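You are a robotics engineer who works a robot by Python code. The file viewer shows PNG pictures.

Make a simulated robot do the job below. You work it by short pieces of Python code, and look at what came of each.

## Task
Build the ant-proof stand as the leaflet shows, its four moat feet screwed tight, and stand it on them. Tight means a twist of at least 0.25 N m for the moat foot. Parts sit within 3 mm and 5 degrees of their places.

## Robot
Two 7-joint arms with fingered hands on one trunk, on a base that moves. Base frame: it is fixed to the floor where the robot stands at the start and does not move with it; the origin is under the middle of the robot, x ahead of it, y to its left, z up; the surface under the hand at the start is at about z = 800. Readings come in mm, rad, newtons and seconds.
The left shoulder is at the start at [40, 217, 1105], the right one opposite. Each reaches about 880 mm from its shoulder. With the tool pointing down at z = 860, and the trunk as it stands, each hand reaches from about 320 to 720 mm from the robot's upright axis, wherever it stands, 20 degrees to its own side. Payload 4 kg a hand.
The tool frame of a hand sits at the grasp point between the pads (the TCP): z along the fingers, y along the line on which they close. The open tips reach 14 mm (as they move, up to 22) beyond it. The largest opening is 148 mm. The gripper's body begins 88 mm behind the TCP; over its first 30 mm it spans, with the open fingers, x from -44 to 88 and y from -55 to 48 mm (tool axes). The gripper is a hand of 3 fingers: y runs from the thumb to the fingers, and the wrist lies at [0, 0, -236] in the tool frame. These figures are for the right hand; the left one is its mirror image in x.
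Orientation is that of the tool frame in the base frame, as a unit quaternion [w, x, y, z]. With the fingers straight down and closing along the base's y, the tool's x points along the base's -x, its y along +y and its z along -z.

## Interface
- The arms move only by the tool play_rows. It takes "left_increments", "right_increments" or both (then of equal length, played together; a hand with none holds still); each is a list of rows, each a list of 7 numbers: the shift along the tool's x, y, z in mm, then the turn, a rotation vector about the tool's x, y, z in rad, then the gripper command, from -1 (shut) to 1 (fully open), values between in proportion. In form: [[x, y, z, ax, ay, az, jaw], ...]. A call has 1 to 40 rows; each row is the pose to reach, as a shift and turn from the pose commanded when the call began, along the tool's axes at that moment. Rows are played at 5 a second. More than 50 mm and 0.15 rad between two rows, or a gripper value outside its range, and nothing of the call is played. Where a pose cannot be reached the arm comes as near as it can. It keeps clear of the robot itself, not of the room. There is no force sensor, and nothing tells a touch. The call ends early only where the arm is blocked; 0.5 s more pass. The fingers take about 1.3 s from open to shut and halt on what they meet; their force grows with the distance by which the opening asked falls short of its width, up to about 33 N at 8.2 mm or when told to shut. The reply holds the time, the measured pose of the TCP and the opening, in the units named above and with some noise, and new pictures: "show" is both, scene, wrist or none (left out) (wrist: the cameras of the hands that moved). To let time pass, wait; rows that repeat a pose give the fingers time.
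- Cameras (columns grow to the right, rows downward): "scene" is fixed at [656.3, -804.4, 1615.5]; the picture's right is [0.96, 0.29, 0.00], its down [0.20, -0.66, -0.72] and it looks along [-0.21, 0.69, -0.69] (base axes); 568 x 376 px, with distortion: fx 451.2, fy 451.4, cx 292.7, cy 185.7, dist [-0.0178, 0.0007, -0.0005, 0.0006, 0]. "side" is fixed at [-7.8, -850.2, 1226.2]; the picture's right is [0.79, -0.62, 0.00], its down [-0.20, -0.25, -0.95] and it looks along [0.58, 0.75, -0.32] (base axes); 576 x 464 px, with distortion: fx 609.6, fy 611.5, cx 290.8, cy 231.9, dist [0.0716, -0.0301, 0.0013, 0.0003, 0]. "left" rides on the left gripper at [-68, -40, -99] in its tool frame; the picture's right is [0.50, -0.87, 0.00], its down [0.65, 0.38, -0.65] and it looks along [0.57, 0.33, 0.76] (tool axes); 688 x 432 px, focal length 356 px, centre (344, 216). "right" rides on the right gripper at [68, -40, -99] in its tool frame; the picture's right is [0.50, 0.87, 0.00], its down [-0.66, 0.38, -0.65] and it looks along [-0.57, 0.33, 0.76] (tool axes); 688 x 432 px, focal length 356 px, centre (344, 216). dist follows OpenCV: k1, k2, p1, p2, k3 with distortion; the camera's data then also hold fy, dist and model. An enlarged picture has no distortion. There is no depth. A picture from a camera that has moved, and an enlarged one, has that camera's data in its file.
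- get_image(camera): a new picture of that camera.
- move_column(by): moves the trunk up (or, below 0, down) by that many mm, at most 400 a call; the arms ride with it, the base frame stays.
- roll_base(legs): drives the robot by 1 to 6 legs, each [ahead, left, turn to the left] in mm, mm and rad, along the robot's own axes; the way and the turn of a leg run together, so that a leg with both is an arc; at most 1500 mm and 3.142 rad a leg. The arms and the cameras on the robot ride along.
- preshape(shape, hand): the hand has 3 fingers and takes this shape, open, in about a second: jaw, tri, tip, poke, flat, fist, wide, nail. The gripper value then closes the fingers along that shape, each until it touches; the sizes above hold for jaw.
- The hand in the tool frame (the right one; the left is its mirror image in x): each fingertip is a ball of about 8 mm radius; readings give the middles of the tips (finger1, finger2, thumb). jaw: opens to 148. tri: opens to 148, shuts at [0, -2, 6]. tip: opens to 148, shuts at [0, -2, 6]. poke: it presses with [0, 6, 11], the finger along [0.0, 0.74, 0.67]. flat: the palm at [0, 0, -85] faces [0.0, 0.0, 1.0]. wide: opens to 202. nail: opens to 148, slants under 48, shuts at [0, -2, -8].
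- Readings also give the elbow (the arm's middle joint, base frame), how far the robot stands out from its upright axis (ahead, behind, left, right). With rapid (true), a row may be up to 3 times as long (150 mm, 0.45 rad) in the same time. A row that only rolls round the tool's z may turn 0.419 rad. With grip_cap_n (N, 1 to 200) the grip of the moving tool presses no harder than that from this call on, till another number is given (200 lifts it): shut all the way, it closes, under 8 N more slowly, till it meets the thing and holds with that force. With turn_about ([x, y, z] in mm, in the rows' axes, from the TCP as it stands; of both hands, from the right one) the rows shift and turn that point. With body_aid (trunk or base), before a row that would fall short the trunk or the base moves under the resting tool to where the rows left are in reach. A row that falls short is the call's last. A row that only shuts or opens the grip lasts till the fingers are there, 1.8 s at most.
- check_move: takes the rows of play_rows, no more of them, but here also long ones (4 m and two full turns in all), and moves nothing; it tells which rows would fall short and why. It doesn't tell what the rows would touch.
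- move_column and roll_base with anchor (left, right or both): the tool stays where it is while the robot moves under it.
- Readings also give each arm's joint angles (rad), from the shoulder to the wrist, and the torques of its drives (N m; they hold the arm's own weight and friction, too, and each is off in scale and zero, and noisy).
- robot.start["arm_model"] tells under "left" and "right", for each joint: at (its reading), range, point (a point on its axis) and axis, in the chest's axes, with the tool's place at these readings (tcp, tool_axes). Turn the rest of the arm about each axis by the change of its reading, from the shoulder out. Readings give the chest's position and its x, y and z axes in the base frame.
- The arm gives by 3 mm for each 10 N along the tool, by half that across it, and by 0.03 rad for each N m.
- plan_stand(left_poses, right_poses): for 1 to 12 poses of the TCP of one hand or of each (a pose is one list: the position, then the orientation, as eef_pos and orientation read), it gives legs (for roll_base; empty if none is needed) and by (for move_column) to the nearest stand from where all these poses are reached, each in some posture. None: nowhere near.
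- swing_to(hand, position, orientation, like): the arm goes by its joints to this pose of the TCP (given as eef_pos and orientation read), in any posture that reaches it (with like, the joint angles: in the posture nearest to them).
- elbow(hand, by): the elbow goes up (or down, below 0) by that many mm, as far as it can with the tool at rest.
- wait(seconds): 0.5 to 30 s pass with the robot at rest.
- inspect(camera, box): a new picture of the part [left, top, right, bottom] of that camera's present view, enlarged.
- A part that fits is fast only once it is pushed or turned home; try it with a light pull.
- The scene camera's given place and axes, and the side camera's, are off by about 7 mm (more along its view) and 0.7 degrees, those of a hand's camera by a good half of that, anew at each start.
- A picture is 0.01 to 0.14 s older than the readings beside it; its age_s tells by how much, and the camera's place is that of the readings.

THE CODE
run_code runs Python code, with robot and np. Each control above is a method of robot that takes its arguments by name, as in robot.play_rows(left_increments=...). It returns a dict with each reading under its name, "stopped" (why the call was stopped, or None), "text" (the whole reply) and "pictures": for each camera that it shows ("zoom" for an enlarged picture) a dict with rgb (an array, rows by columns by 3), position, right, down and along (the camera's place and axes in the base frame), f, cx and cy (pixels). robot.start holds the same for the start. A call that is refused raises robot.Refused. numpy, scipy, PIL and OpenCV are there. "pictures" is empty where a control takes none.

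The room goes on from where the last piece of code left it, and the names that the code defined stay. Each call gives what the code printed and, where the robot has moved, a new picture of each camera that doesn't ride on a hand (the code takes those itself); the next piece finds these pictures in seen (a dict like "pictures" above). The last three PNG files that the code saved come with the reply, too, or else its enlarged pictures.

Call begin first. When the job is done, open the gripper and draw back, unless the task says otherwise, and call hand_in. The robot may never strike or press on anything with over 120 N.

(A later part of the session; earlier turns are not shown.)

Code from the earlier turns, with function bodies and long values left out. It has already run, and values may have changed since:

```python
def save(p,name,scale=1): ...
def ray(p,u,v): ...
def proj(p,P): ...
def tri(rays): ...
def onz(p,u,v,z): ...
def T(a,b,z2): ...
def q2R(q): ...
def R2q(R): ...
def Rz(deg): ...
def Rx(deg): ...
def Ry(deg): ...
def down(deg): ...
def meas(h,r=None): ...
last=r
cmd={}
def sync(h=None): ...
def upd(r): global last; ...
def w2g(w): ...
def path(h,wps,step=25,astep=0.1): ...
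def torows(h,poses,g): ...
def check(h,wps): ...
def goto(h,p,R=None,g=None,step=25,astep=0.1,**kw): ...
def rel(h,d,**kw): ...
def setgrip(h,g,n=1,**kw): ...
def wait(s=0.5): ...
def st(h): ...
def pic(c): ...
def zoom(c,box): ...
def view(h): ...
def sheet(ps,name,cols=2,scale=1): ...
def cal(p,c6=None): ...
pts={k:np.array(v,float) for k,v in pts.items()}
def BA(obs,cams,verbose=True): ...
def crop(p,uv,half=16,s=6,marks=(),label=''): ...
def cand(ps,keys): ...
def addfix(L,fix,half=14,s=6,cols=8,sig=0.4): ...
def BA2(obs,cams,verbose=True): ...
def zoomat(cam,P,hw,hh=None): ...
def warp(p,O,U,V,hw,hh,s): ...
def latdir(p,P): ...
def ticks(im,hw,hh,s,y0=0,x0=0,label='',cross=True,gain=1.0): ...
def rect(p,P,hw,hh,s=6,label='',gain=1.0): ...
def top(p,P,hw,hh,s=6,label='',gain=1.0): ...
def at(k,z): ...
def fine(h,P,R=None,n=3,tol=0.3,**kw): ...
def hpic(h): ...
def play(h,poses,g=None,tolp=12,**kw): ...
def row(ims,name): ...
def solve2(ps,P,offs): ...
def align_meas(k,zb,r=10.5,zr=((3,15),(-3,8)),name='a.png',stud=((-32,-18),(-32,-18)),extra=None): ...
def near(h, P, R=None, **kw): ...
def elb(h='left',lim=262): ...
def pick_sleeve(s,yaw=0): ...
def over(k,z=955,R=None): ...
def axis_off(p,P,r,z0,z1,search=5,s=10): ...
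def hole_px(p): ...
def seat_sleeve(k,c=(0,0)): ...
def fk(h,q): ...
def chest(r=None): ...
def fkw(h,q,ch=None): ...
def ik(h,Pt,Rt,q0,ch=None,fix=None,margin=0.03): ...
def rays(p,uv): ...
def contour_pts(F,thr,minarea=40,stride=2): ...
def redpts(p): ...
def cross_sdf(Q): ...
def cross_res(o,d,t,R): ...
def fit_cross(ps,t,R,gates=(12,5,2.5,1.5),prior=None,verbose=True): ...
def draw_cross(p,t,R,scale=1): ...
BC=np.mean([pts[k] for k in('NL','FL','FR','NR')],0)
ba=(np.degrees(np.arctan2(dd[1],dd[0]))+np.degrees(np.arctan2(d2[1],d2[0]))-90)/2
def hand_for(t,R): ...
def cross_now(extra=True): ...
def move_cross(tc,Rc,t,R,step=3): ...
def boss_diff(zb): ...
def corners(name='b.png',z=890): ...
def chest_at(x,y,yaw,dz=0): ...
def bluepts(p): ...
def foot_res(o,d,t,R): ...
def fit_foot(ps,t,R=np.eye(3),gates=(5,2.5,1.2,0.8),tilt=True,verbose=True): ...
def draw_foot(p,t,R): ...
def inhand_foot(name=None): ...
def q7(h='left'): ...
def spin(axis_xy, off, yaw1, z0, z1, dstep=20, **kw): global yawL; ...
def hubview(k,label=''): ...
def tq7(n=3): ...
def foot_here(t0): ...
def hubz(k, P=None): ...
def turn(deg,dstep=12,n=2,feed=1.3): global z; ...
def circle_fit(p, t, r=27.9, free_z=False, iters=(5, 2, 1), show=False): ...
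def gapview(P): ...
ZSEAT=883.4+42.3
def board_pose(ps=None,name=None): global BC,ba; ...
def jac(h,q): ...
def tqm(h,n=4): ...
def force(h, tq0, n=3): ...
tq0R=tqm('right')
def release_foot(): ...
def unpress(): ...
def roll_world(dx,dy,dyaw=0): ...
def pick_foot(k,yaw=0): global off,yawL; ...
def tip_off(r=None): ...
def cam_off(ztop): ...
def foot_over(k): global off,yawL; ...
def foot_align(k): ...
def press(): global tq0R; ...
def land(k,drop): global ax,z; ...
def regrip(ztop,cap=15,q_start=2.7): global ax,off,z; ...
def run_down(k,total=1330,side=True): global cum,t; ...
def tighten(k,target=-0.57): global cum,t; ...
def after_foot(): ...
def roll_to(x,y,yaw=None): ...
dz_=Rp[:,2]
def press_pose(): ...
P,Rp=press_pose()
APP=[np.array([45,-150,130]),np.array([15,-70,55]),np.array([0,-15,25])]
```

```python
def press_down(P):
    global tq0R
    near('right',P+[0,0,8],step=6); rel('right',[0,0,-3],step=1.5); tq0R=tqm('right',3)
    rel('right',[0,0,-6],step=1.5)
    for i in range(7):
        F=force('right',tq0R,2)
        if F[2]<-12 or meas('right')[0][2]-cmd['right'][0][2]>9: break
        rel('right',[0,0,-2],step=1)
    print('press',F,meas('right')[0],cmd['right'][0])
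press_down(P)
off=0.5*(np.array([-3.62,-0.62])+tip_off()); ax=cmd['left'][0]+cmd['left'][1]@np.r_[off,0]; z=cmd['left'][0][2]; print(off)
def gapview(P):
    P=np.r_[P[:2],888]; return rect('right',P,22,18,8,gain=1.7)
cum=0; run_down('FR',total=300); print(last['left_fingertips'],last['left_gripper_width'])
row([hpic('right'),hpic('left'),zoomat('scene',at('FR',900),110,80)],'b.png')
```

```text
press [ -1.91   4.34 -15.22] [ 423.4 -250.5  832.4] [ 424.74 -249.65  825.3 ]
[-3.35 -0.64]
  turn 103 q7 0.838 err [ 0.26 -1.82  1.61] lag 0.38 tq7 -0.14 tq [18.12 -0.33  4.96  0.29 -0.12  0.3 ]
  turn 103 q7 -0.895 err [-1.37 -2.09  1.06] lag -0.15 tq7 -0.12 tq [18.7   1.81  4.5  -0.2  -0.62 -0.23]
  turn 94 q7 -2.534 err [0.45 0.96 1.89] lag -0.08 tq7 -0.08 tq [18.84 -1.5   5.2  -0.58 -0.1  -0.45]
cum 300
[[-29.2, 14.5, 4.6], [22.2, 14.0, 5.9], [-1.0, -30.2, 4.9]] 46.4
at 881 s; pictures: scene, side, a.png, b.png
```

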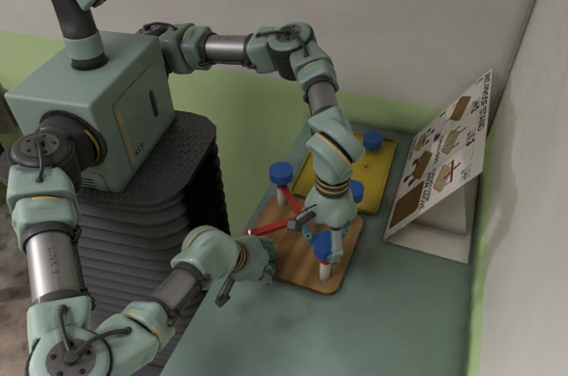

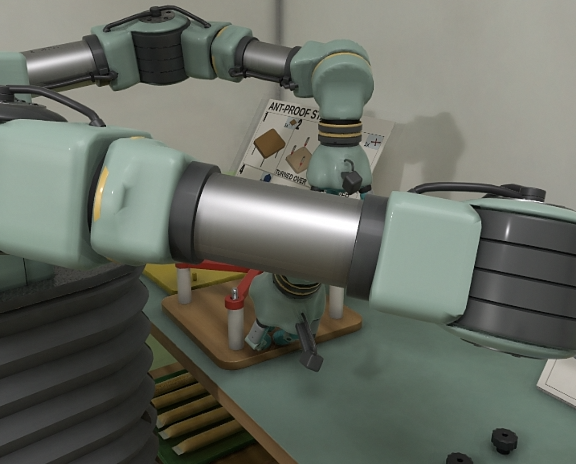

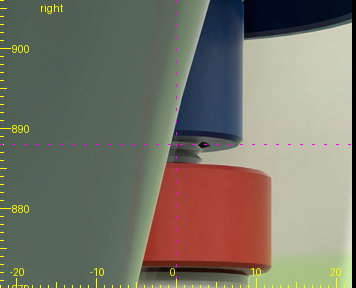

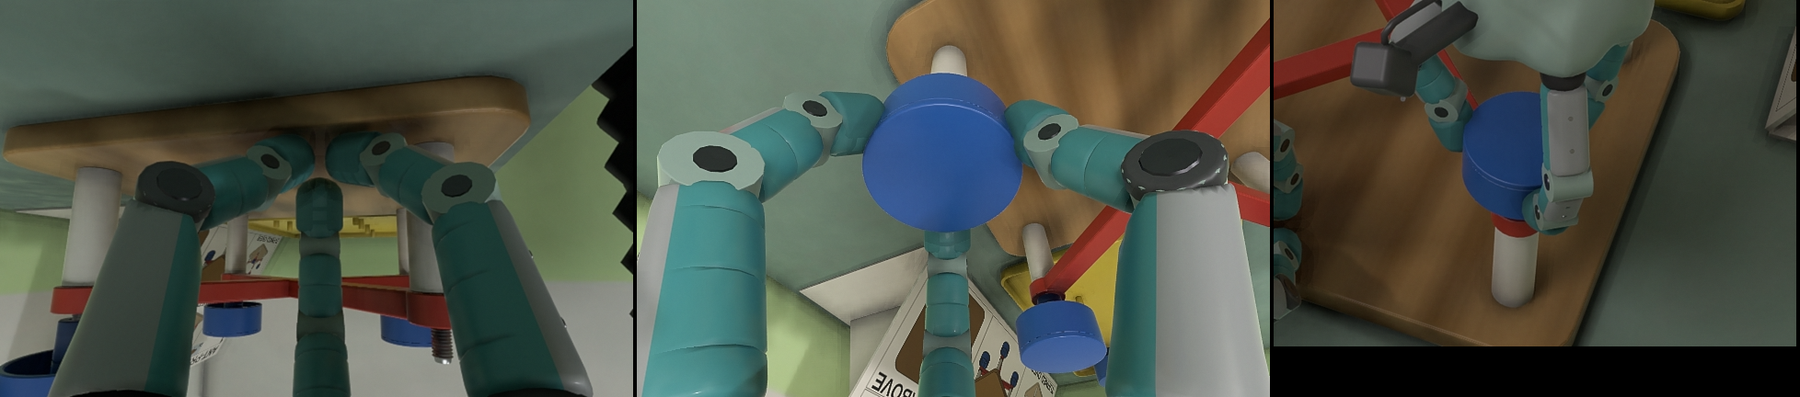

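```python
run_down('FR',total=1370); st('left')
```

```text
regrip: foot [ 553.34 -241.22  929.76] dr 0.27 in 1.00 off [ 2.15 -1.75 -3.97] [-0.26 -2.46] w 51.8 q7 2.501
  turn 103 q7 0.843 err [-0.46 -1.49  0.36] lag -0.54 tq7 -0.10 tq [20.58  0.91  5.98 -0.48 -0.85  0.04]
  turn 103 q7 -0.911 err [-1.38 -0.8   2.12] lag -0.27 tq7 -0.14 tq [21.35  2.07  5.21 -2.17 -1.43 -0.67]
  turn 102.50214954890428 q7 -2.697 err [-0.16  0.62  0.77] lag -0.38 tq7 -0.05 tq [21.52  1.06  5.55 -2.17 -0.9  -0.72]
regrip: foot [ 553.84 -240.17  928.69] dr 0.06 in 0.89 off [ 0.76  0.17 -2.99] [-2.05 -0.32] w 48.4 q7 2.506
  turn 103 q7 0.852 err [ 0.08 -0.63  1.03] lag 0.22 tq7 -0.13 tq [20.17  0.03  5.67  0.36 -0.32 -0.11]
  turn 103 q7 -0.897 err [-0.77 -0.32  0.99] lag 0.10 tq7 -0.09 tq [20.58  0.84  5.33 -1.81 -1.04 -0.65]
  turn 103 q7 -2.681 err [0.69 0.7  0.85] lag -0.02 tq7 -0.10 tq [20.27  1.01  5.7  -1.64 -0.57 -0.47]
regrip: foot [ 553.6  -241.47  927.61] dr 0.23 in 1.00 off [ 0.16  1.4  -2.02] [-1.57  0.58] w 49.9 q7 2.51
  turn 103 q7 0.827 err [-0.06 -0.41  0.16] lag -0.04 tq7 -0.10 tq [20.88 -1.05  6.59  0.21 -0.73 -1.11]
  turn 103 q7 -0.908 err [-0.05  0.68  0.22] lag 0.16 tq7 -0.14 tq [19.57 -0.93  6.03 -0.01 -0.01 -0.42]
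  turn 102.67403688744353 q7 -2.693 err [-0.28 -0.81  0.37] lag -0.35 tq7 -0.03 tq [20.41  0.47  6.14 -1.46 -0.48 -0.55]
regrip: foot [ 552.78 -240.84  926.54] dr 0.25 in 1.00 off [-1.41 -0.61 -4.44] [-2.67 -0.24] w 51.4 q7 2.538
  turn 103 q7 0.846 err [ 0.69 -1.49 -0.08] lag -0.38 tq7 -0.06 tq [18.08 -1.21  5.44  0.52  0.03  0.36]
  turn 40.823813563652266 q7 0.164 err [ 0.28 -1.01  0.56] lag -0.25 tq7 -0.06 tq [19.52  0.3   4.54  0.01 -0.52  0.05]
cum 1370.0
left t 960.5 p [ 550.5 -243.3  922. ] err [ 0.28 -1.01  0.56] rot err [ 0.    0.   -0.25] w 51.6 elbow [416.0, 2.2, 1173.5] 
   q [1.689, -0.131, -1.679, 1.138, -1.986, 1.82, 0.164] tq [19.64, 0.05, 4.55, 0.15, -0.49, 0.08, -0.09]
at 961 s; pictures: scene, side, a.png
```

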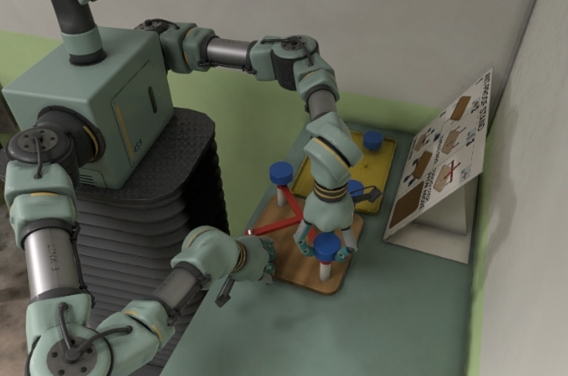

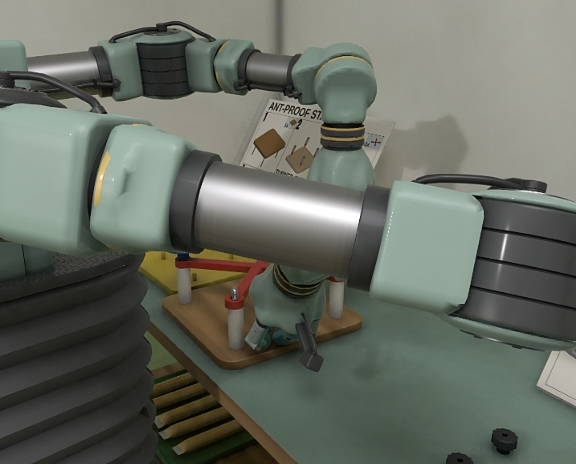

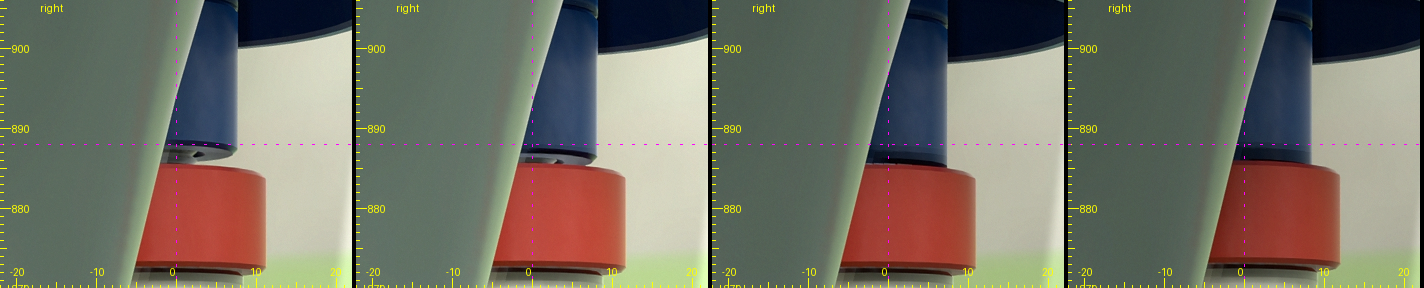

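```python
print('right press',force('right',tq0R,2))
tighten('FR')
```

```text
right press [ -2.23   1.72 -13.67]
regrip: foot [ 553.64 -240.81  925.9 ] dr 0.36 in 1.00 off [ 1.27  0.11 -3.3 ] [-1.07 -0.37] w 50.7 q7 2.372
T0 -0.10333333333333333
  turn 20 q7 2.056 err [-0.03 -0.4   1.03] lag 0.27 tq7 -0.10 tq [18.12 -1.66  5.51  1.83  0.25  0.25]
  turn 20 q7 1.73 err [ 0.01 -0.24  1.  ] lag -0.04 tq7 -0.12 tq [18.51 -0.41  4.5   0.68 -0.29  0.36]
  turn 20 q7 1.403 err [ 0.13 -0.69  0.97] lag 0.20 tq7 -0.17 tq [19.13 -0.39  5.3   0.19 -0.6  -0.31]
  turn 20 q7 1.079 err [-0.27 -0.75  1.74] lag 0.35 tq7 -0.22 tq [19.3  -1.42  5.65  1.12  0.12 -0.06]
  turn 20 q7 0.75 err [-0.49 -0.7   1.71] lag 0.77 tq7 -0.27 tq [19.6  -1.78  5.86  0.98  0.11  0.11]
  turn 10 q7 0.579 err [-0.3  -0.73  1.64] lag 0.64 tq7 -0.27 tq [19.13 -0.5   5.31  0.07 -0.48 -0.51]
  turn 10 q7 0.403 err [-0.32 -0.75  1.58] lag 0.33 tq7 -0.31 tq [19.3  -0.58  5.58 -0.28 -0.66 -0.67]
  turn 10 q7 0.246 err [-0.25 -0.46  1.71] lag 0.59 tq7 -0.37 tq [19.84  0.89  5.33 -0.69 -0.67 -0.28]
  turn 10 q7 0.072 err [-0.37 -0.78  1.75] lag 0.86 tq7 -0.37 tq [19.98 -1.22  5.92  0.72 -0.26 -0.28]
  turn 10 q7 -0.099 err [-0.4  -0.78  1.58] lag 0.81 tq7 -0.44 tq [18.31 -1.11  5.18  0.41 -0.21 -0.25]
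  turn 10 q7 -0.278 err [-0.43 -0.89  1.62] lag 0.54 tq7 -0.46 tq [19.01 -0.91  5.34 -0.07 -0.31 -0.51]
  turn 10 q7 -0.442 err [-0.26 -0.49  1.65] lag 0.96 tq7 -0.54 tq [18.82 -0.96  5.2   0.32 -0.37 -0.32]
  turn 10 q7 -0.613 err [-0.18 -0.58  1.89] lag 0.87 tq7 -0.48 tq [20.54  0.09  5.41 -0.66 -0.79 -0.72]
  turn 10 q7 -0.782 err [-0.51 -0.77  1.72] lag 0.82 tq7 -0.61 tq [18.44 -0.79  5.57 -0.29 -0.3  -0.58]
[(1390, np.float64(-0.1)), (1410, np.float64(-0.12)), (1430, np.float64(-0.17)), (1450, np.float64(-0.22)), (1470, np.float64(-0.27)), (1480, np.float64(-0.27)), (1490, np.float64(-0.31)), (1500, np.float64(-0.37)), (1510, np.float64(-0.37)), (1520, np.float64(-0.44)), (1530, np.float64(-0.46)), (1540, np.float64(-0.54)), (1550, np.float64(-0.48)), (1560, np.float64(-0.61))] final -0.6359999999999999
at 1012 s; pictures: scene, side, a.png
```

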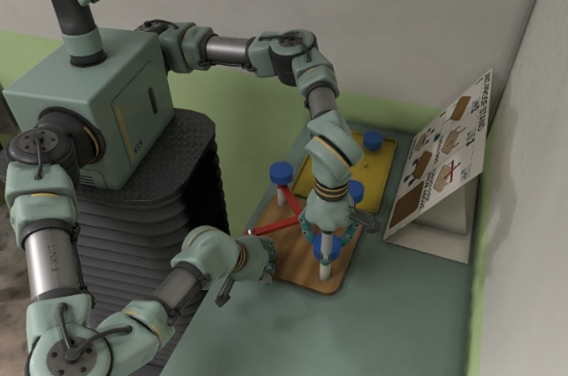

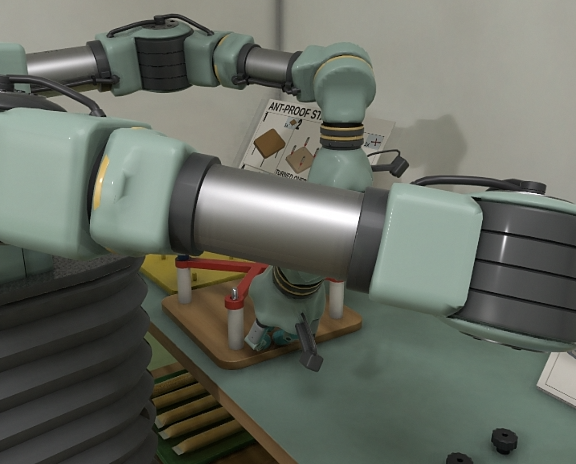

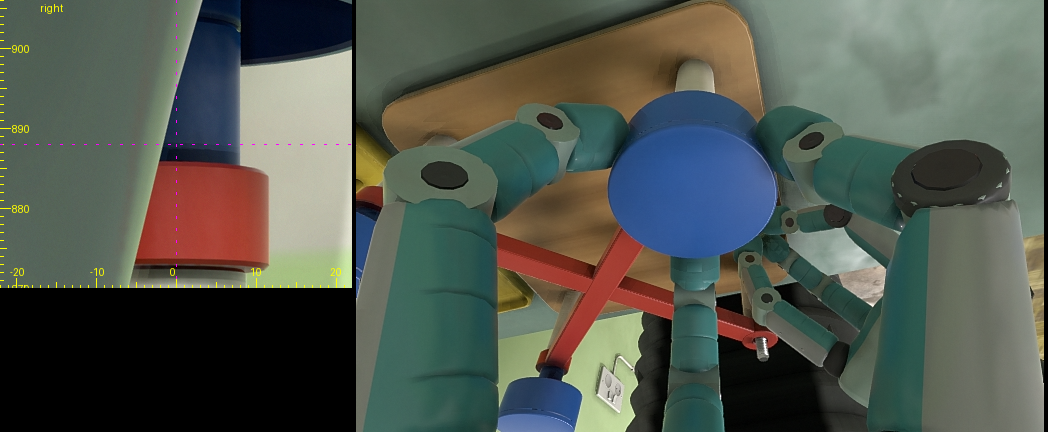

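```python
def unpress():
    P,Rp=press_pose(); rel('right',[0,0,14],step=4)
    for a in APP[::-1]: goto('right',P+a,Rp,step=15)
    goto('right',[480,-490,1080],down(30)); st('right')
after_foot(); goto('left',[530,-30,1000]); st('left')
roll_to(26,-275)
print(check('left',[(at('Ffl',940),down(0)),(at('Ffl',841),down(0)),(at('Ffl',992),down(0))]))
pick_foot('Ffl'); goto('left',[500,80,1000]); goto('left',[480,-150,1005]); st('left')
```

```text
right t 1023.4 p [ 479.  -491.  1077.8] err [-1.  -1.  -2.2] rot err [-0.14  0.08  0.02] w 6.1 elbow [273.1, -668.1, 1249.1] 
   q [2.238, 1.065, -1.855, 1.831, -1.99, 2.232, 1.086] tq [10.16, -10.42, 7.72, -1.63, -0.18, -0.12, 0.16]
left t 1026.5 p [530.  -30.9 998.1] err [ 0.  -0.9 -1.9] rot err [ 0.   -0.11  0.11] w 75.4 elbow [367.7, 200.0, 1244.5] 
   q [1.918, 0.424, -1.754, 1.621, -1.841, 1.836, -1.063] tq [20.16, -2.7, 7.01, -1.25, 0.02, -0.04, -0.09]
base [26.7, -271.2, 0.07]
every row is in reach
left fingertips at the last pose, as now bent (base frame): [[614.0, 258.0, 987.0], [535.0, 258.0, 987.0], [574.0, 189.0, 987.0]]
elbow [265.6, 231.1, 1210.0]
elbow [289.6, 218.6, 1193.5]
foot [572.93 236.31 843.3 ] 0.2177969125913647 1.0
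offset [-0.02  0.85 -2.5 ]
left t 1039.7 p [572.9 236.5 840.8] err [-0.03  0.19  0.3 ] rot err [-0.   -0.11  0.23] w 77.6 elbow [294.7, 218.7, 1139.7] 
   q [1.644, 0.834, -1.946, 0.984, -1.815, 1.583, -1.998] tq [17.48, -2.27, 5.02, 0.66, 0.04, -0.04, -0.01]
49.9 [[-28.8, 16.4, 5.9], [30.1, 16.9, 5.1], [-0.4, -30.1, 7.1]]
in hand [ 1.62  2.88 -3.3 ] 0.1934973024299884 0.98
elbow [290.7, 209.4, 1217.8]
left t 1049.6 p [ 478.3 -150.5 1005.7] err [-1.7 -0.5  0.7] rot err [-0.23 -0.11  0.11] w 49.7 elbow [359.9, 106.5, 1247.1] 
   q [1.93, 0.461, -1.7, 1.813, -1.838, 1.845, -0.901] tq [17.22, -2.18, 7.32, 0.01, -0.13, -0.09, -0.03]
at 1050 s; pictures: scene, side, a.png
```

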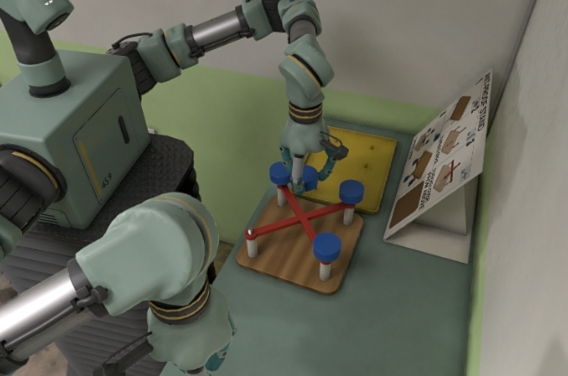

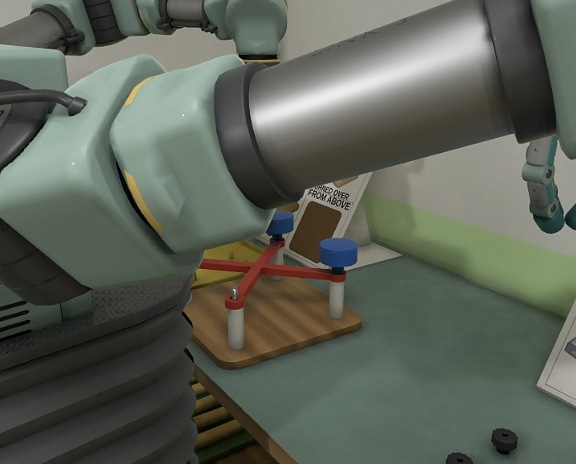

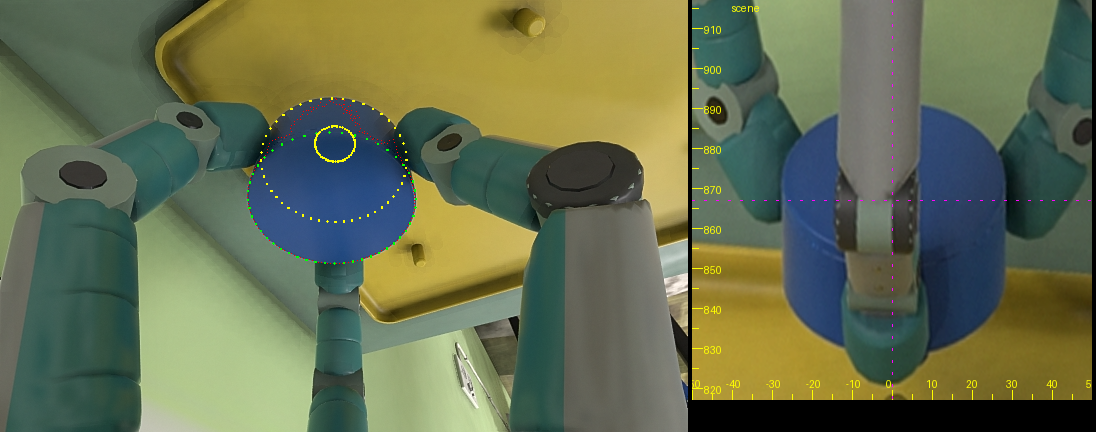

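```python
goto('left',[480,-170,1005])
roll_to(30,-160); st('left')
board_pose(name='b.png')
Rp=Rz(10)@Rx(30)@down(59.5); P=np.r_[pts['FR'][:2]+[0,0],ZSEAT+20.6]
print(check('right',[(P+[0,-60,70],Rp),(P-[0,0,8],Rp)]))
goto('right',P+[0,-100,90],Rp,g=-0.9); near('right',P+[0,-10,30],step=15); press_down(P); st('right')
foot_over('NR'); d=foot_align('NR')
```

```text
base [30.4, -161.1, 0.075]
left t 1053.9 p [ 481.7  -58.8 1005.9] err [0. 0. 0.] rot err [0. 0. 0.] w 49.7 elbow [367.3, 202.7, 1248.8] 
   q [1.927, 0.412, -1.691, 1.789, -1.834, 1.843, -0.876] tq [18.07, -1.86, 6.85, -0.55, -0.11, -0.07, -0.04]
board [ 474.77 -148.86] yaw -5.366667950116458 n [618, 431] {'FL': [567.5, -72.1], 'NL': [398.0, -56.2], 'NR': [382.1, -225.6], 'FR': [551.5, -241.5]}
every row is in reach
right fingertips at the last pose, as now bent (base frame): [[544.0, -245.0, 931.0], [550.0, -229.0, 940.0], [562.0, -242.0, 931.0]]
press [ -0.05   0.29 -13.04] [ 552.2 -241.9  947.4] [ 551.54 -241.54  939.3 ]
right t 1070.8 p [ 552.2 -241.9  947.4] err [ 0.66 -0.36  8.1 ] rot err [ 0.36 -0.7  -0.05] w 7.4 elbow [387.6, -574.5, 1136.2] 
   q [1.595, 0.74, -1.538, 1.66, -1.606, 1.456, 0.874] tq [9.03, -0.08, 3.08, 0.61, -0.73, 0.16, 0.21]
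in hand [ 1.41  1.58 -6.62] [0.26 2.  ] 0.7857142857142857
left t 1079.8 p [ 380.9 -224.   939. ] err [-0.55 -0.26  1.52] rot err [0.12 0.1  0.13] w 48.5 elbow [418.6, 48.2, 1124.0] 
   q [1.524, -0.023, -1.389, 1.885, -2.335, 2.196, 2.454] tq [16.33, -1.06, 6.49, 1.32, -0.2, -0.03, -0.09]
side hub [0.8  8.95 2.65] cup [-0.1  27.85  3.33] stud [ 0.75  3.9  18.14] | scene cup [-1.5  27.85  2.34] stud [1.   3.85 8.62] boss [ 0.7  12.95  3.04]
hand cam: foot - stud [ 1.09 -2.99 46.33] lat dirs [ 0.85 -0.53] [0.9  0.43]
foot - stud [-1.55 -2.57]
at 1080 s; pictures: scene, side, b.png, a.png
```

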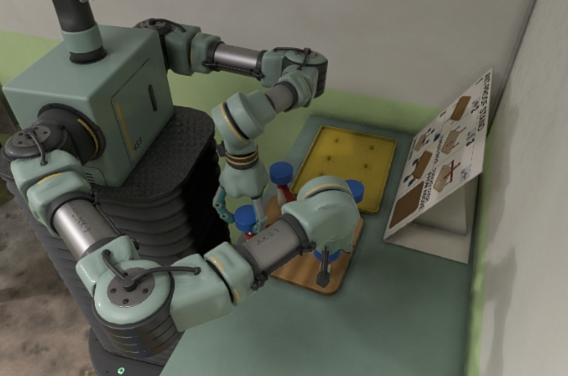

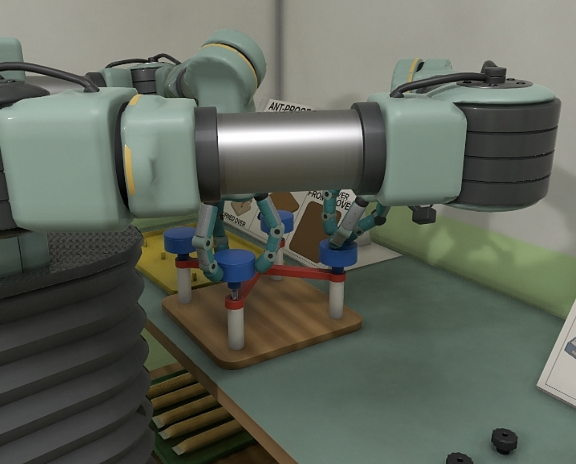

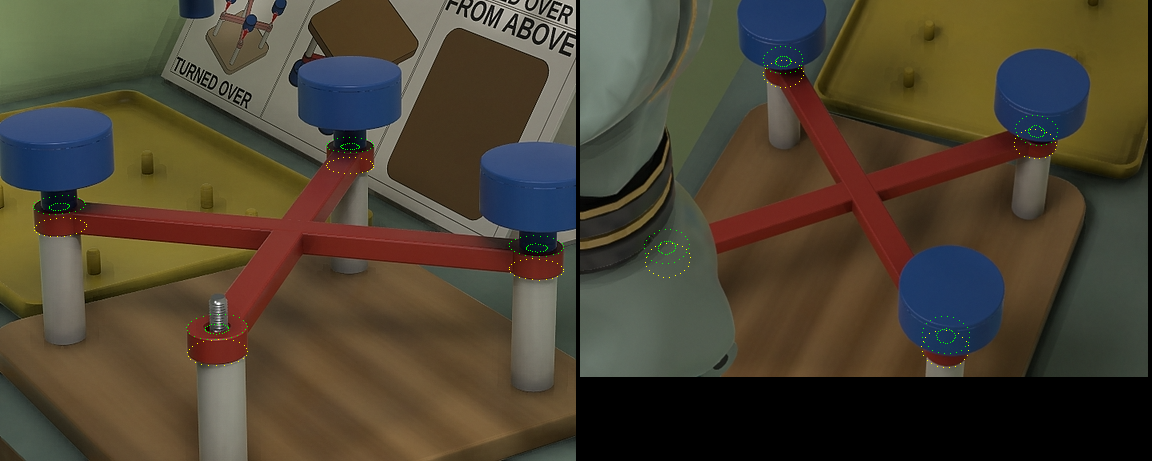

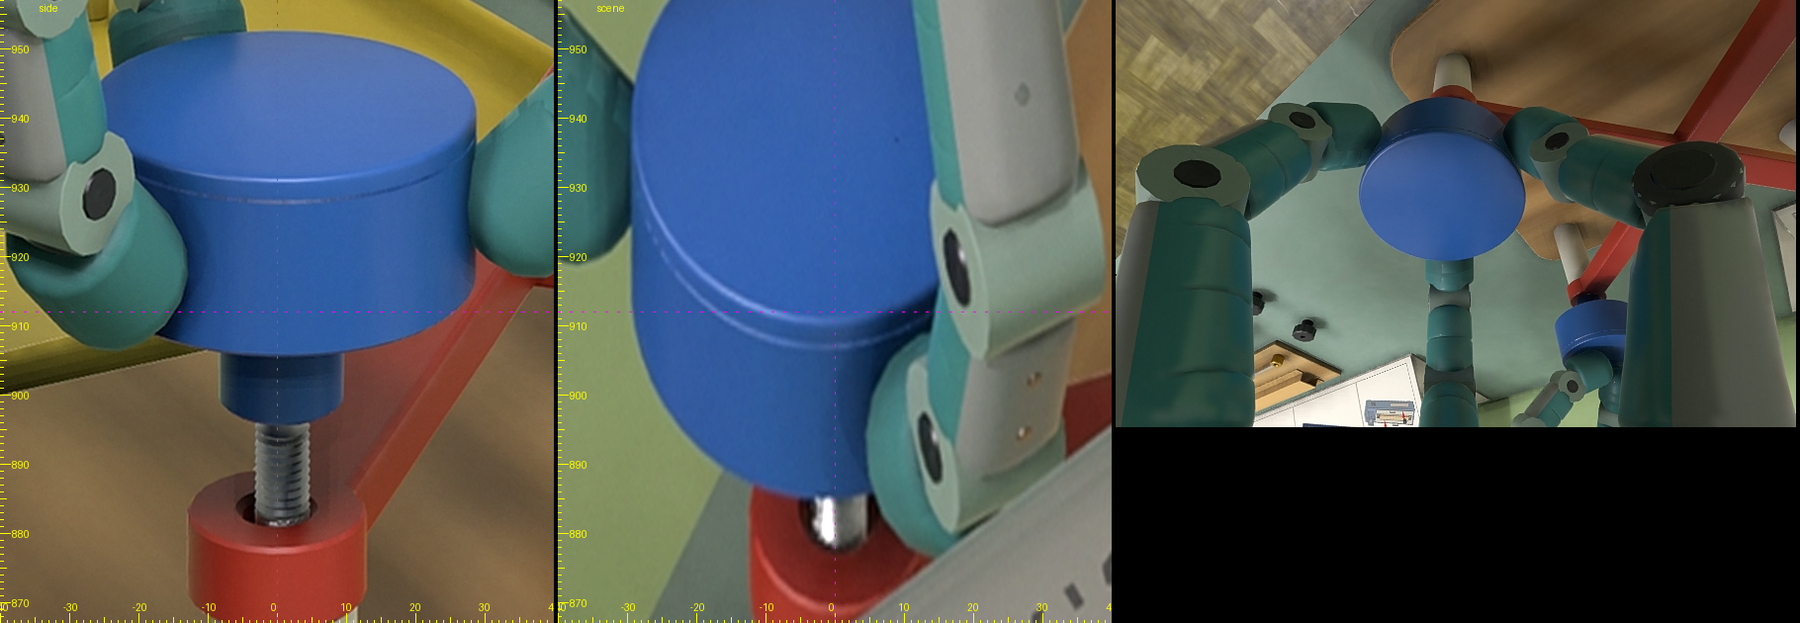

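```python
rel('left',[1.3,2.2,0.5]); st('left'); d=foot_align('NR')
```

```text
left t 1080.5 p [ 382.  -222.4  938.3] err [-0.75 -0.86  0.32] rot err [0.01 0.11 0.13] w 48.5 elbow [418.8, 51.8, 1123.7] 
   q [1.525, -0.016, -1.388, 1.887, -2.334, 2.196, 2.45] tq [17.14, -2.5, 6.96, 0.32, 0.01, -0.03, -0.13]
side hub [0.2  8.75 4.18] cup [-0.5  27.85  3.15] stud [ 0.75  3.9  18.45] | scene cup [ 0.8  28.05  2.38] stud [ 0.9   3.85 19.53] boss [ 0.6  12.85  3.  ]
hand cam: foot - stud [ 1.08 -0.04 46.09] lat dirs [ 0.85 -0.53] [0.9  0.43]
foot - stud [-0.34  0.49]
at 1081 s; pictures: scene, side, a.png
```

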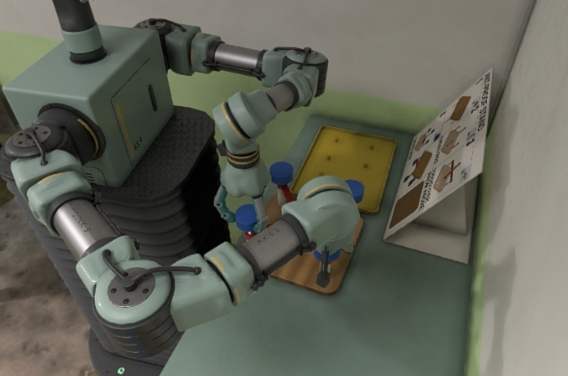

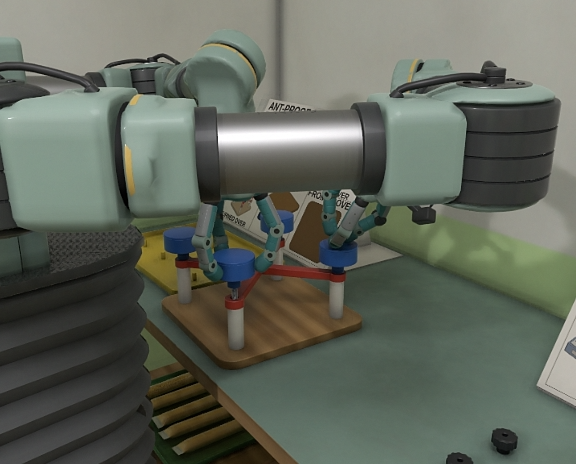

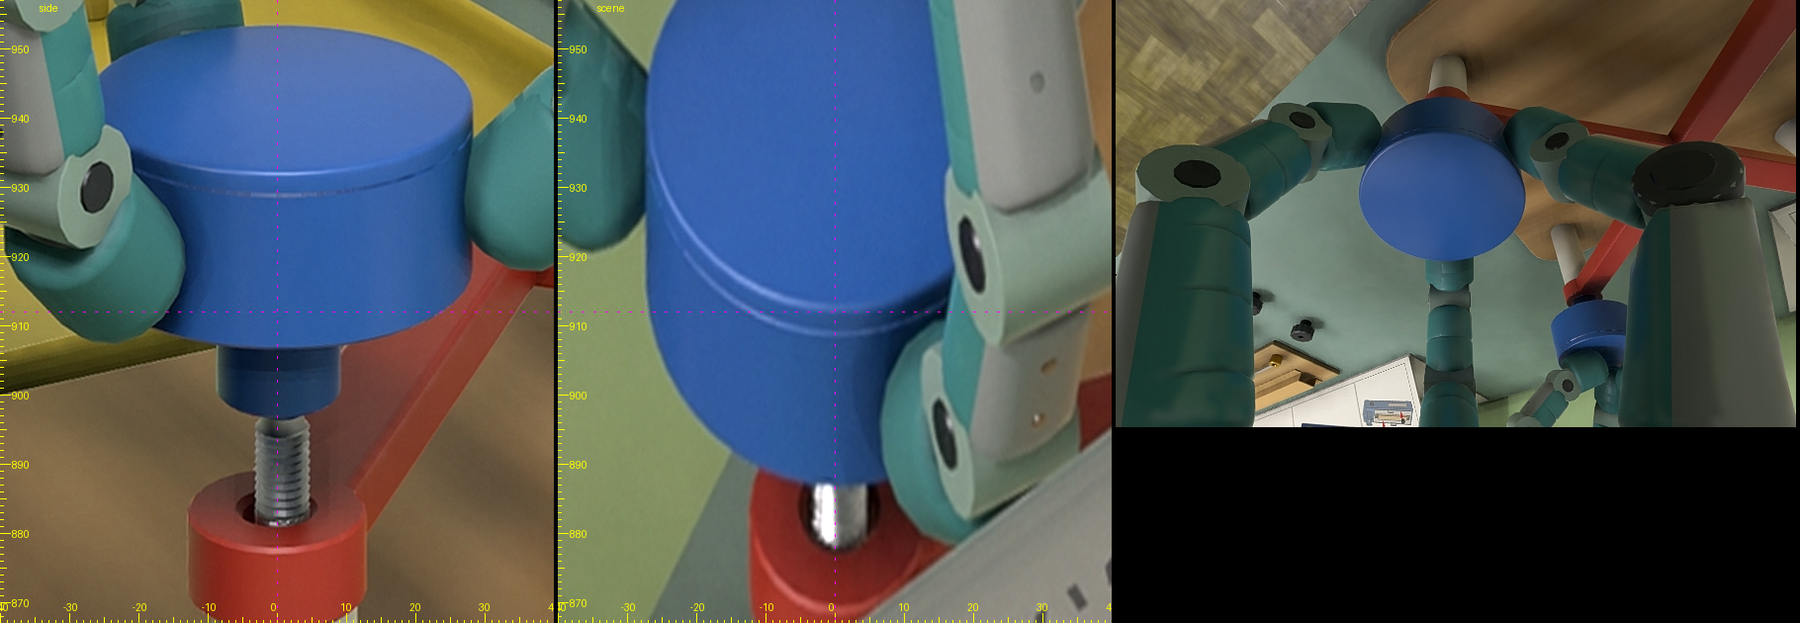

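```python
def gapview(P):
    P=np.r_[P[:2],888]; return rect('side',P,18,14,10,gain=1.7)
rel('left',[0.2,-0.3,-0.5]); land('NR',11.6)
im0=rect('side',at('NR',895),22,22,8,gain=1.6); row([im0],'b.png')
dropped=938.3-meas('left')[0][2]; print(dropped)
if dropped>10.5:
    off=0.5*(off+tip_off()); ax=cmd['left'][0]+cmd['left'][1]@np.r_[off,0]
    cum=0; run_down('NR',total=295)
```

```text
5.7999999999999545 [-0.42 -0.27 -0.56]
10.700000000000045 [ 0.89 -0.08  0.52]
11.600000000000023 [ 2.29 -0.5  -0.27]
11.799999999999955 [ 1.79  0.24 -2.71]
13.600000000000023 [-0.29 -0.74 -5.08]
13.399999999999977
  turn 103 q7 0.833 err [-0.55 -1.13  2.17] lag 0.32 tq7 -0.10 tq [14.91 -1.5   5.33  1.05  0.26  0.06]
  turn 103 q7 -0.873 err [-0.13 -1.89  1.83] lag 0.37 tq7 -0.03 tq [14.86  0.29  4.91  0.77  0.01  0.44]
  turn 89 q7 -2.403 err [-0.76 -1.55  1.64] lag 0.03 tq7 -0.03 tq [15.62  1.09  3.84 -0.42 -0.23  0.65]
cum 295
at 1103 s; pictures: scene, side, b.png, a.png
```

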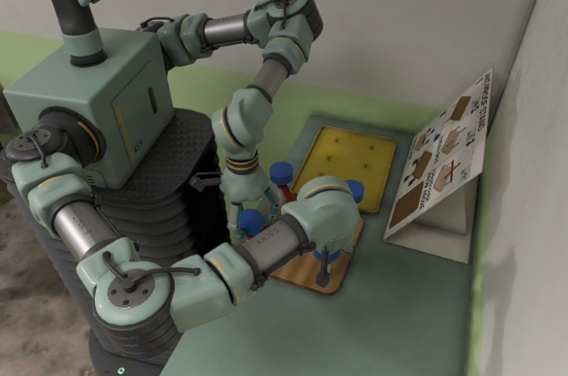

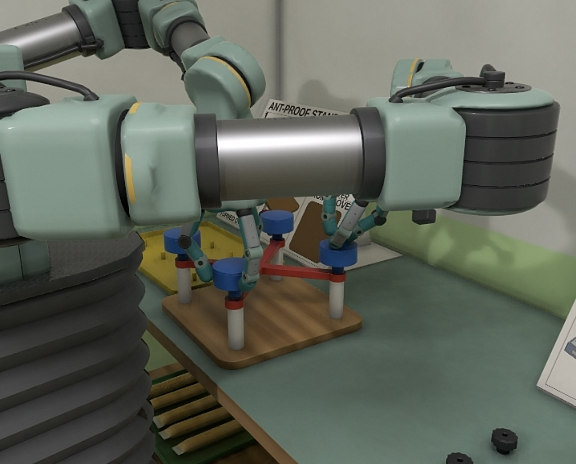

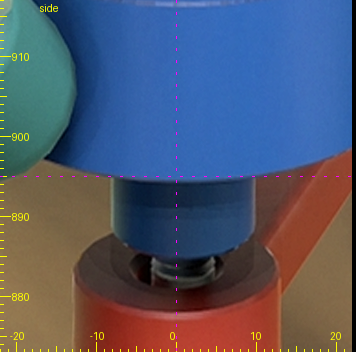

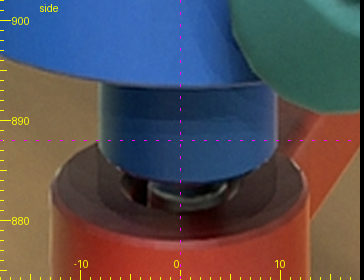

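```python
run_down('NR',total=1360); import shutil; shutil.copy('a.png','b.png'); print('right press',force('right',tq0R,2))
tighten('NR')
```

```text
regrip: foot [ 383.31 -227.06  929.78] dr 0.48 in 1.00 off [-0.64 -0.61 -2.88] [-3.4  -0.46] w 52.1 q7 2.457
  turn 103 q7 0.822 err [-0.71 -0.66  1.65] lag 0.13 tq7 -0.10 tq [16.62  0.41  6.12  0.24 -0.41  0.28]
  turn 103 q7 -0.927 err [ 0.12 -0.53  0.31] lag -0.19 tq7 -0.09 tq [16.93 -0.02  7.06 -1.24 -0.7  -0.51]
  turn 101.58541707669497 q7 -2.686 err [-0.13 -0.57  0.76] lag -0.30 tq7 -0.11 tq [15.47  0.12  5.37 -0.34  0.35 -0.01]
regrip: foot [ 384.2  -226.56  928.71] dr 0.38 in 0.99 off [ 0.76 -0.2  -4.21] [-1.49 -1.02] w 51.3 q7 2.494
  turn 103 q7 0.826 err [-0.61 -0.91  0.97] lag -0.05 tq7 -0.16 tq [16.36  0.46  5.63 -0.49 -0.69 -0.02]
  turn 103 q7 -0.92 err [-0.99  1.44 -0.17] lag -0.12 tq7 -0.08 tq [16.55 -0.08  7.24 -1.17 -0.78 -0.8 ]
  turn 101.98648753328655 q7 -2.691 err [-0.48  0.96  1.08] lag -0.33 tq7 -0.14 tq [15.41 -0.29  5.77 -0.48 -0.03 -0.31]
regrip: foot [ 383.15 -226.76  927.64] dr 0.43 in 0.99 off [-0.29 -0.09 -4.44] [-2.32 -0.08] w 50.1 q7 2.519
  turn 103 q7 0.855 err [-1.   -0.56  0.29] lag 0.16 tq7 -0.12 tq [17.21 -0.37  7.01 -0.24 -0.76 -0.63]
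  turn 103 q7 -0.888 err [-1.41 -0.18 -0.26] lag -0.25 tq7 -0.06 tq [16.5  -0.76  7.05 -1.16 -0.46 -0.73]
  turn 103 q7 -2.669 err [ 0.04 -0.    0.2 ] lag -0.03 tq7 -0.07 tq [15.98  0.55  6.88 -0.06  0.41 -0.08]
regrip: foot [ 383.6  -226.69  926.57] dr 0.14 in 0.93 off [-0.41  0.06 -3.16] [-2.6   0.38] w 50.7 q7 2.512
  turn 103 q7 0.853 err [-0.83 -0.62 -0.68] lag 0.13 tq7 -0.10 tq [16.73  0.41  6.62 -0.56 -0.51 -0.09]
  turn 37.42809539001837 q7 0.227 err [-0.81 -0.07  0.45] lag 0.12 tq7 -0.04 tq [17.02  0.67  6.29 -0.7  -0.67  0.09]
cum 1360.0
right press [  0.38  -0.71 -13.28]
regrip: foot [ 382.81 -227.01  925.9 ] dr 0.14 in 0.94 off [-1.76 -0.35 -3.6 ] [-1.87 -0.7 ] w 52.7 q7 2.37
T0 -0.07333333333333333
  turn 20 q7 2.053 err [-0.05 -1.41  0.39] lag -0.19 tq7 -0.13 tq [15.93 -1.81  7.04  0.92  0.46  0.  ]
  turn 20 q7 1.735 err [-0.14 -0.37  0.76] lag 0.26 tq7 -0.02 tq [16.21 -1.09  6.61  1.07  0.34  0.07]
  turn 20 q7 1.408 err [-0.48  0.06 -0.17] lag 0.36 tq7 -0.06 tq [15.93 -1.71  6.94  0.63  0.21 -0.15]
  turn 20 q7 1.075 err [-0.56 -0.25 -0.3 ] lag -0.17 tq7 -0.06 tq [16.85 -0.48  6.62  0.03 -0.39 -0.1 ]
  turn 20 q7 0.744 err [ 0.26 -1.25 -0.73] lag 0.16 tq7 -0.12 tq [17.17  0.27  6.44 -0.36 -0.65  0.01]
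  turn 20 q7 0.412 err [ 0.2  -1.21 -0.56] lag 0.54 tq7 -0.20 tq [17.31  0.43  6.86 -0.02 -0.49 -0.24]
  turn 20 q7 0.077 err [-1.36 -0.35  0.3 ] lag 0.31 tq7 -0.32 tq [15.7  -0.41  6.26  0.42 -0.23 -0.34]
  turn 10 q7 -0.094 err [-1.38 -0.18  0.34] lag 0.50 tq7 -0.36 tq [16.58 -0.09  5.4  -0.12 -0.54 -0.35]
  turn 10 q7 -0.257 err [-1.06 -0.5   0.17] lag 0.75 tq7 -0.40 tq [16.48 -0.26  7.23 -0.76 -0.78 -0.75]
  turn 10 q7 -0.431 err [-0.88 -0.4   0.21] lag 0.76 tq7 -0.39 tq [16.51 -0.56  7.34 -0.91 -0.72 -0.81]
  turn 10 q7 -0.593 err [-0.26 -0.08  1.54] lag 0.80 tq7 -0.54 tq [16.09 -1.06  7.29  0.72 -0.13 -0.62]
  turn 10 q7 -0.766 err [-0.19 -0.22  1.58] lag 1.04 tq7 -0.52 tq [16.2  -1.68  7.87  0.36 -0.26 -1.09]
  turn 10 q7 -0.939 err [ 0.85 -0.52  0.71] lag 0.89 tq7 -0.54 tq [16.23 -1.11  7.33  0.37 -0.13 -0.95]
  turn 10 q7 -1.112 err [0.05 1.03 0.15] lag 0.98 tq7 -0.66 tq [15.76 -1.81  7.73  0.46 -0.16 -1.06]
[(1380, np.float64(-0.13)), (1400, np.float64(-0.02)), (1420, np.float64(-0.06)), (1440, np.float64(-0.06)), (1460, np.float64(-0.12)), (1480, np.float64(-0.2)), (1500, np.float64(-0.32)), (1510, np.float64(-0.36)), (1520, np.float64(-0.4)), (1530, np.float64(-0.39)), (1540, np.float64(-0.54)), (1550, np.float64(-0.52)), (1560, np.float64(-0.54)), (1570, np.float64(-0.66))] final -0.72
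at 1234 s; pictures: scene, side, b.png, a.png
```

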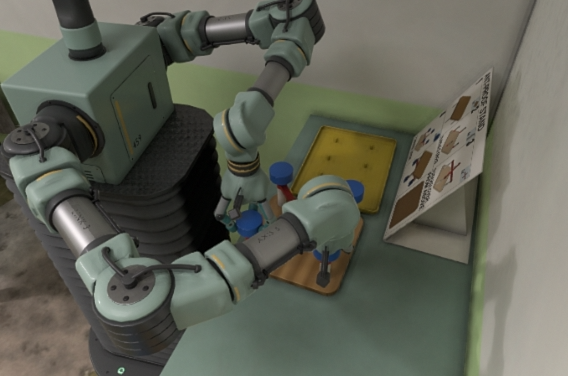

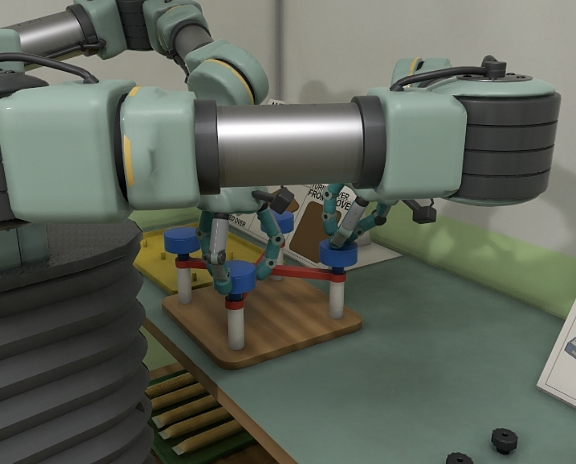

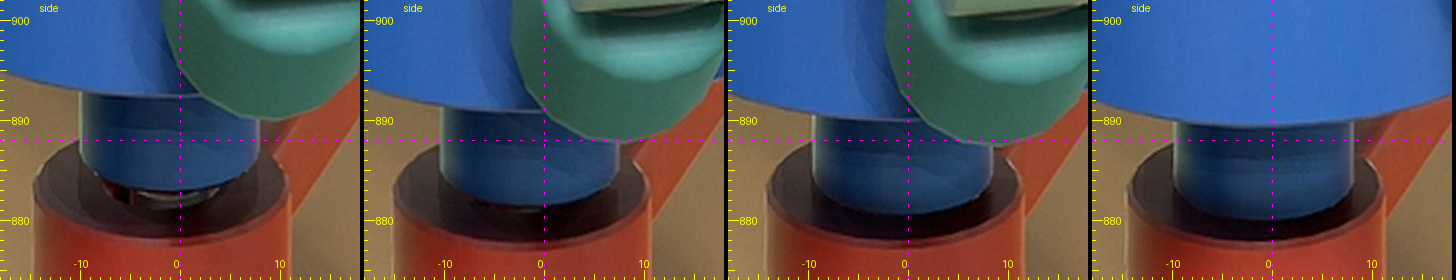

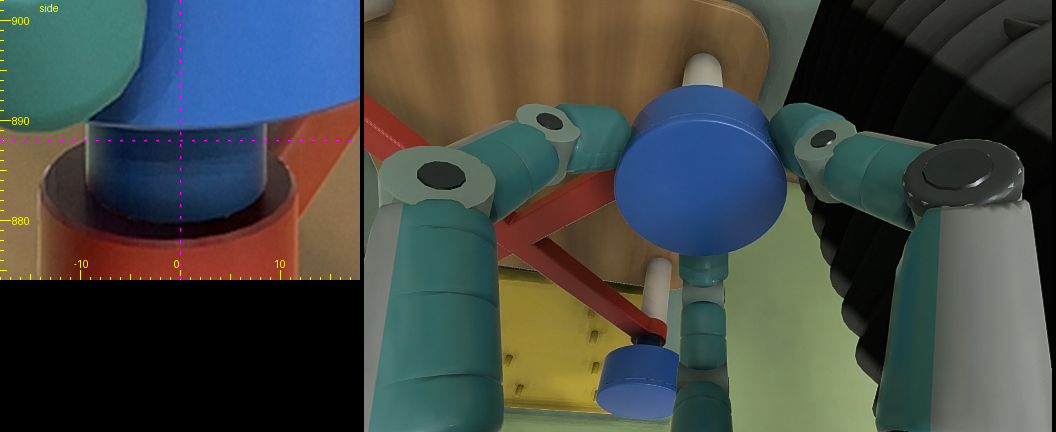

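```python
setgrip('left',w2g(76),n=2); rel('left',[0,0,70],step=12)
spin(cmd['left'][0],np.zeros(2),0,cmd['left'][0][2],cmd['left'][0][2],dstep=18)
for k in ('NL','FL'):
    goto('left',at(k,992)); print(last['left_elbow']); near('left',at(k,955),step=12)
    t,dr,fr=circle_fit(hpic('left'),at(k,ZSEAT)); print(k,t,dr,fr)
    near('left',np.r_[t[:2],923],step=6); off=np.zeros(2)
    t=regrip(ZSEAT,cap=18,q_start=q7()); print('T0',tq7(3)[6])
    for i in range(4):
        T7=turn(3,dstep=1.5,feed=0,n=4)
        if T7<-0.55: break
    setgrip('left',w2g(76),n=2); rel('left',[0,0,70],step=12)
    spin(cmd['left'][0],np.zeros(2),0,cmd['left'][0][2],cmd['left'][0][2],dstep=18)
```

```text
[351.0, 216.9, 1281.5]
NL [397.69 -57.47 925.7 ] 0.4663190709727297 0.93
regrip: foot [396.91 -56.27 925.7 ] dr 0.65 in 0.97 off [ 0.1   0.43 -3.  ] [-1.24  0.61] w 50.2 q7 -0.421
T0 -0.12333333333333334
  turn 3 q7 -0.463 err [-0.03 -1.05  1.01] lag 0.59 tq7 -0.29 tq [15.32 -2.03  5.08  0.54 -0.23  0.08]
  turn 3 q7 -0.508 err [ 0.2  -0.78  0.21] lag 0.96 tq7 -0.49 tq [15.43 -2.92  5.82  0.6  -0.24 -0.44]
  turn 3 q7 -0.557 err [ 0.02 -0.61  0.11] lag 0.86 tq7 -0.66 tq [15.1  -2.03  5.34  1.69  0.15 -0.05]
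[387.2, 141.2, 1261.5]
FL [564.88 -72.1  925.7 ] 0.2864520679107764 0.97
regrip: foot [566.47 -71.55 925.7 ] dr 0.45 in 1.00 off [ 0.13  0.43 -3.9 ] [-0.72  0.4 ] w 50.7 q7 -1.007
T0 -0.07666666666666667
  turn 3 q7 -1.056 err [ 1.5  -0.95 -0.33] lag 0.36 tq7 -0.33 tq [21.   -0.81  6.34 -1.09 -0.68 -0.4 ]
  turn 3 q7 -1.089 err [ 0.02 -1.07  0.57] lag 0.84 tq7 -0.57 tq [19.52 -1.61  5.89 -0.18 -0.51 -0.41]
at 1285 s; pictures: scene, side
```

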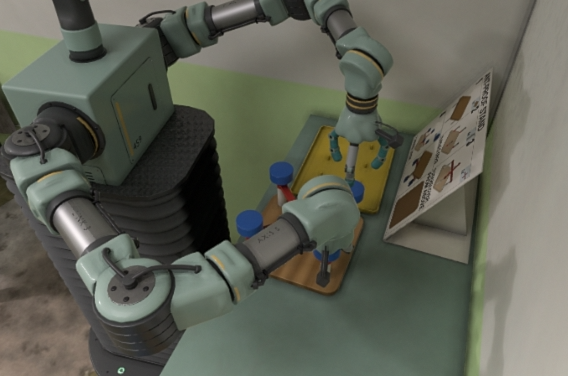

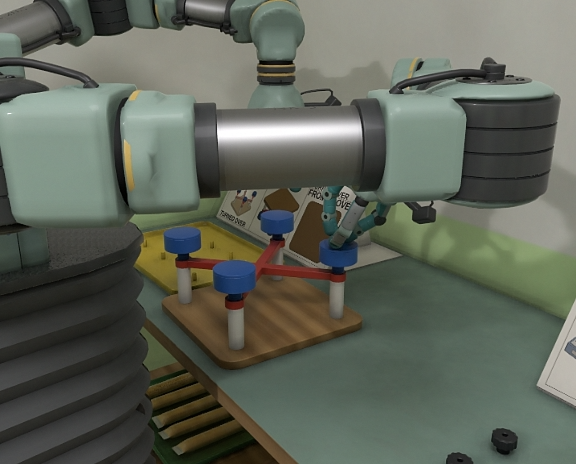

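```python
rel('right',[0,0,14],step=4); rel('right',[0,-60,50],step=15)
goto('left',[520,-60,1020])
goto('right',[520,-420,1040],down(150)); goto('right',[520,-420,1040],down(235)); wait(.5); pa=hpic('right'); st('right')
goto('right',[450,-480,1020],down(215)); wait(.5); pb=hpic('right'); st('right')
sheet([pa,pb],'a.png',scale=1.3)
sheet([top(pa,[560,-600,797],260,260,1.6,gain=1.3),top(pb,[560,-600,797],260,260,1.6,gain=1.3)],'b.png')
```

```text
right t 1297.6 p [ 517.8 -421.3 1039.9] err [-2.2 -1.3 -0.1] rot err [ 0.15 -0.05 -0.23] w 7.0 elbow [317.5, -624.7, 1268.8] 
   q [2.162, 0.885, -1.972, 1.792, -1.812, 1.895, -2.231] tq [10.94, -6.82, 8.39, -2.17, -0.02, -0.15, 0.23]
right t 1299.5 p [ 447.4 -481.7 1020.3] err [-2.6 -1.7  0.3] rot err [-0.07  0.22 -0.09] w 7.0 elbow [251.3, -681.0, 1238.8] 
   q [2.257, 1.138, -2.028, 2.044, -1.894, 1.957, -1.899] tq [8.98, -10.81, 8.58, -1.87, -0.03, -0.25, 0.1]
at 1300 s; pictures: scene, side, a.png, b.png
```

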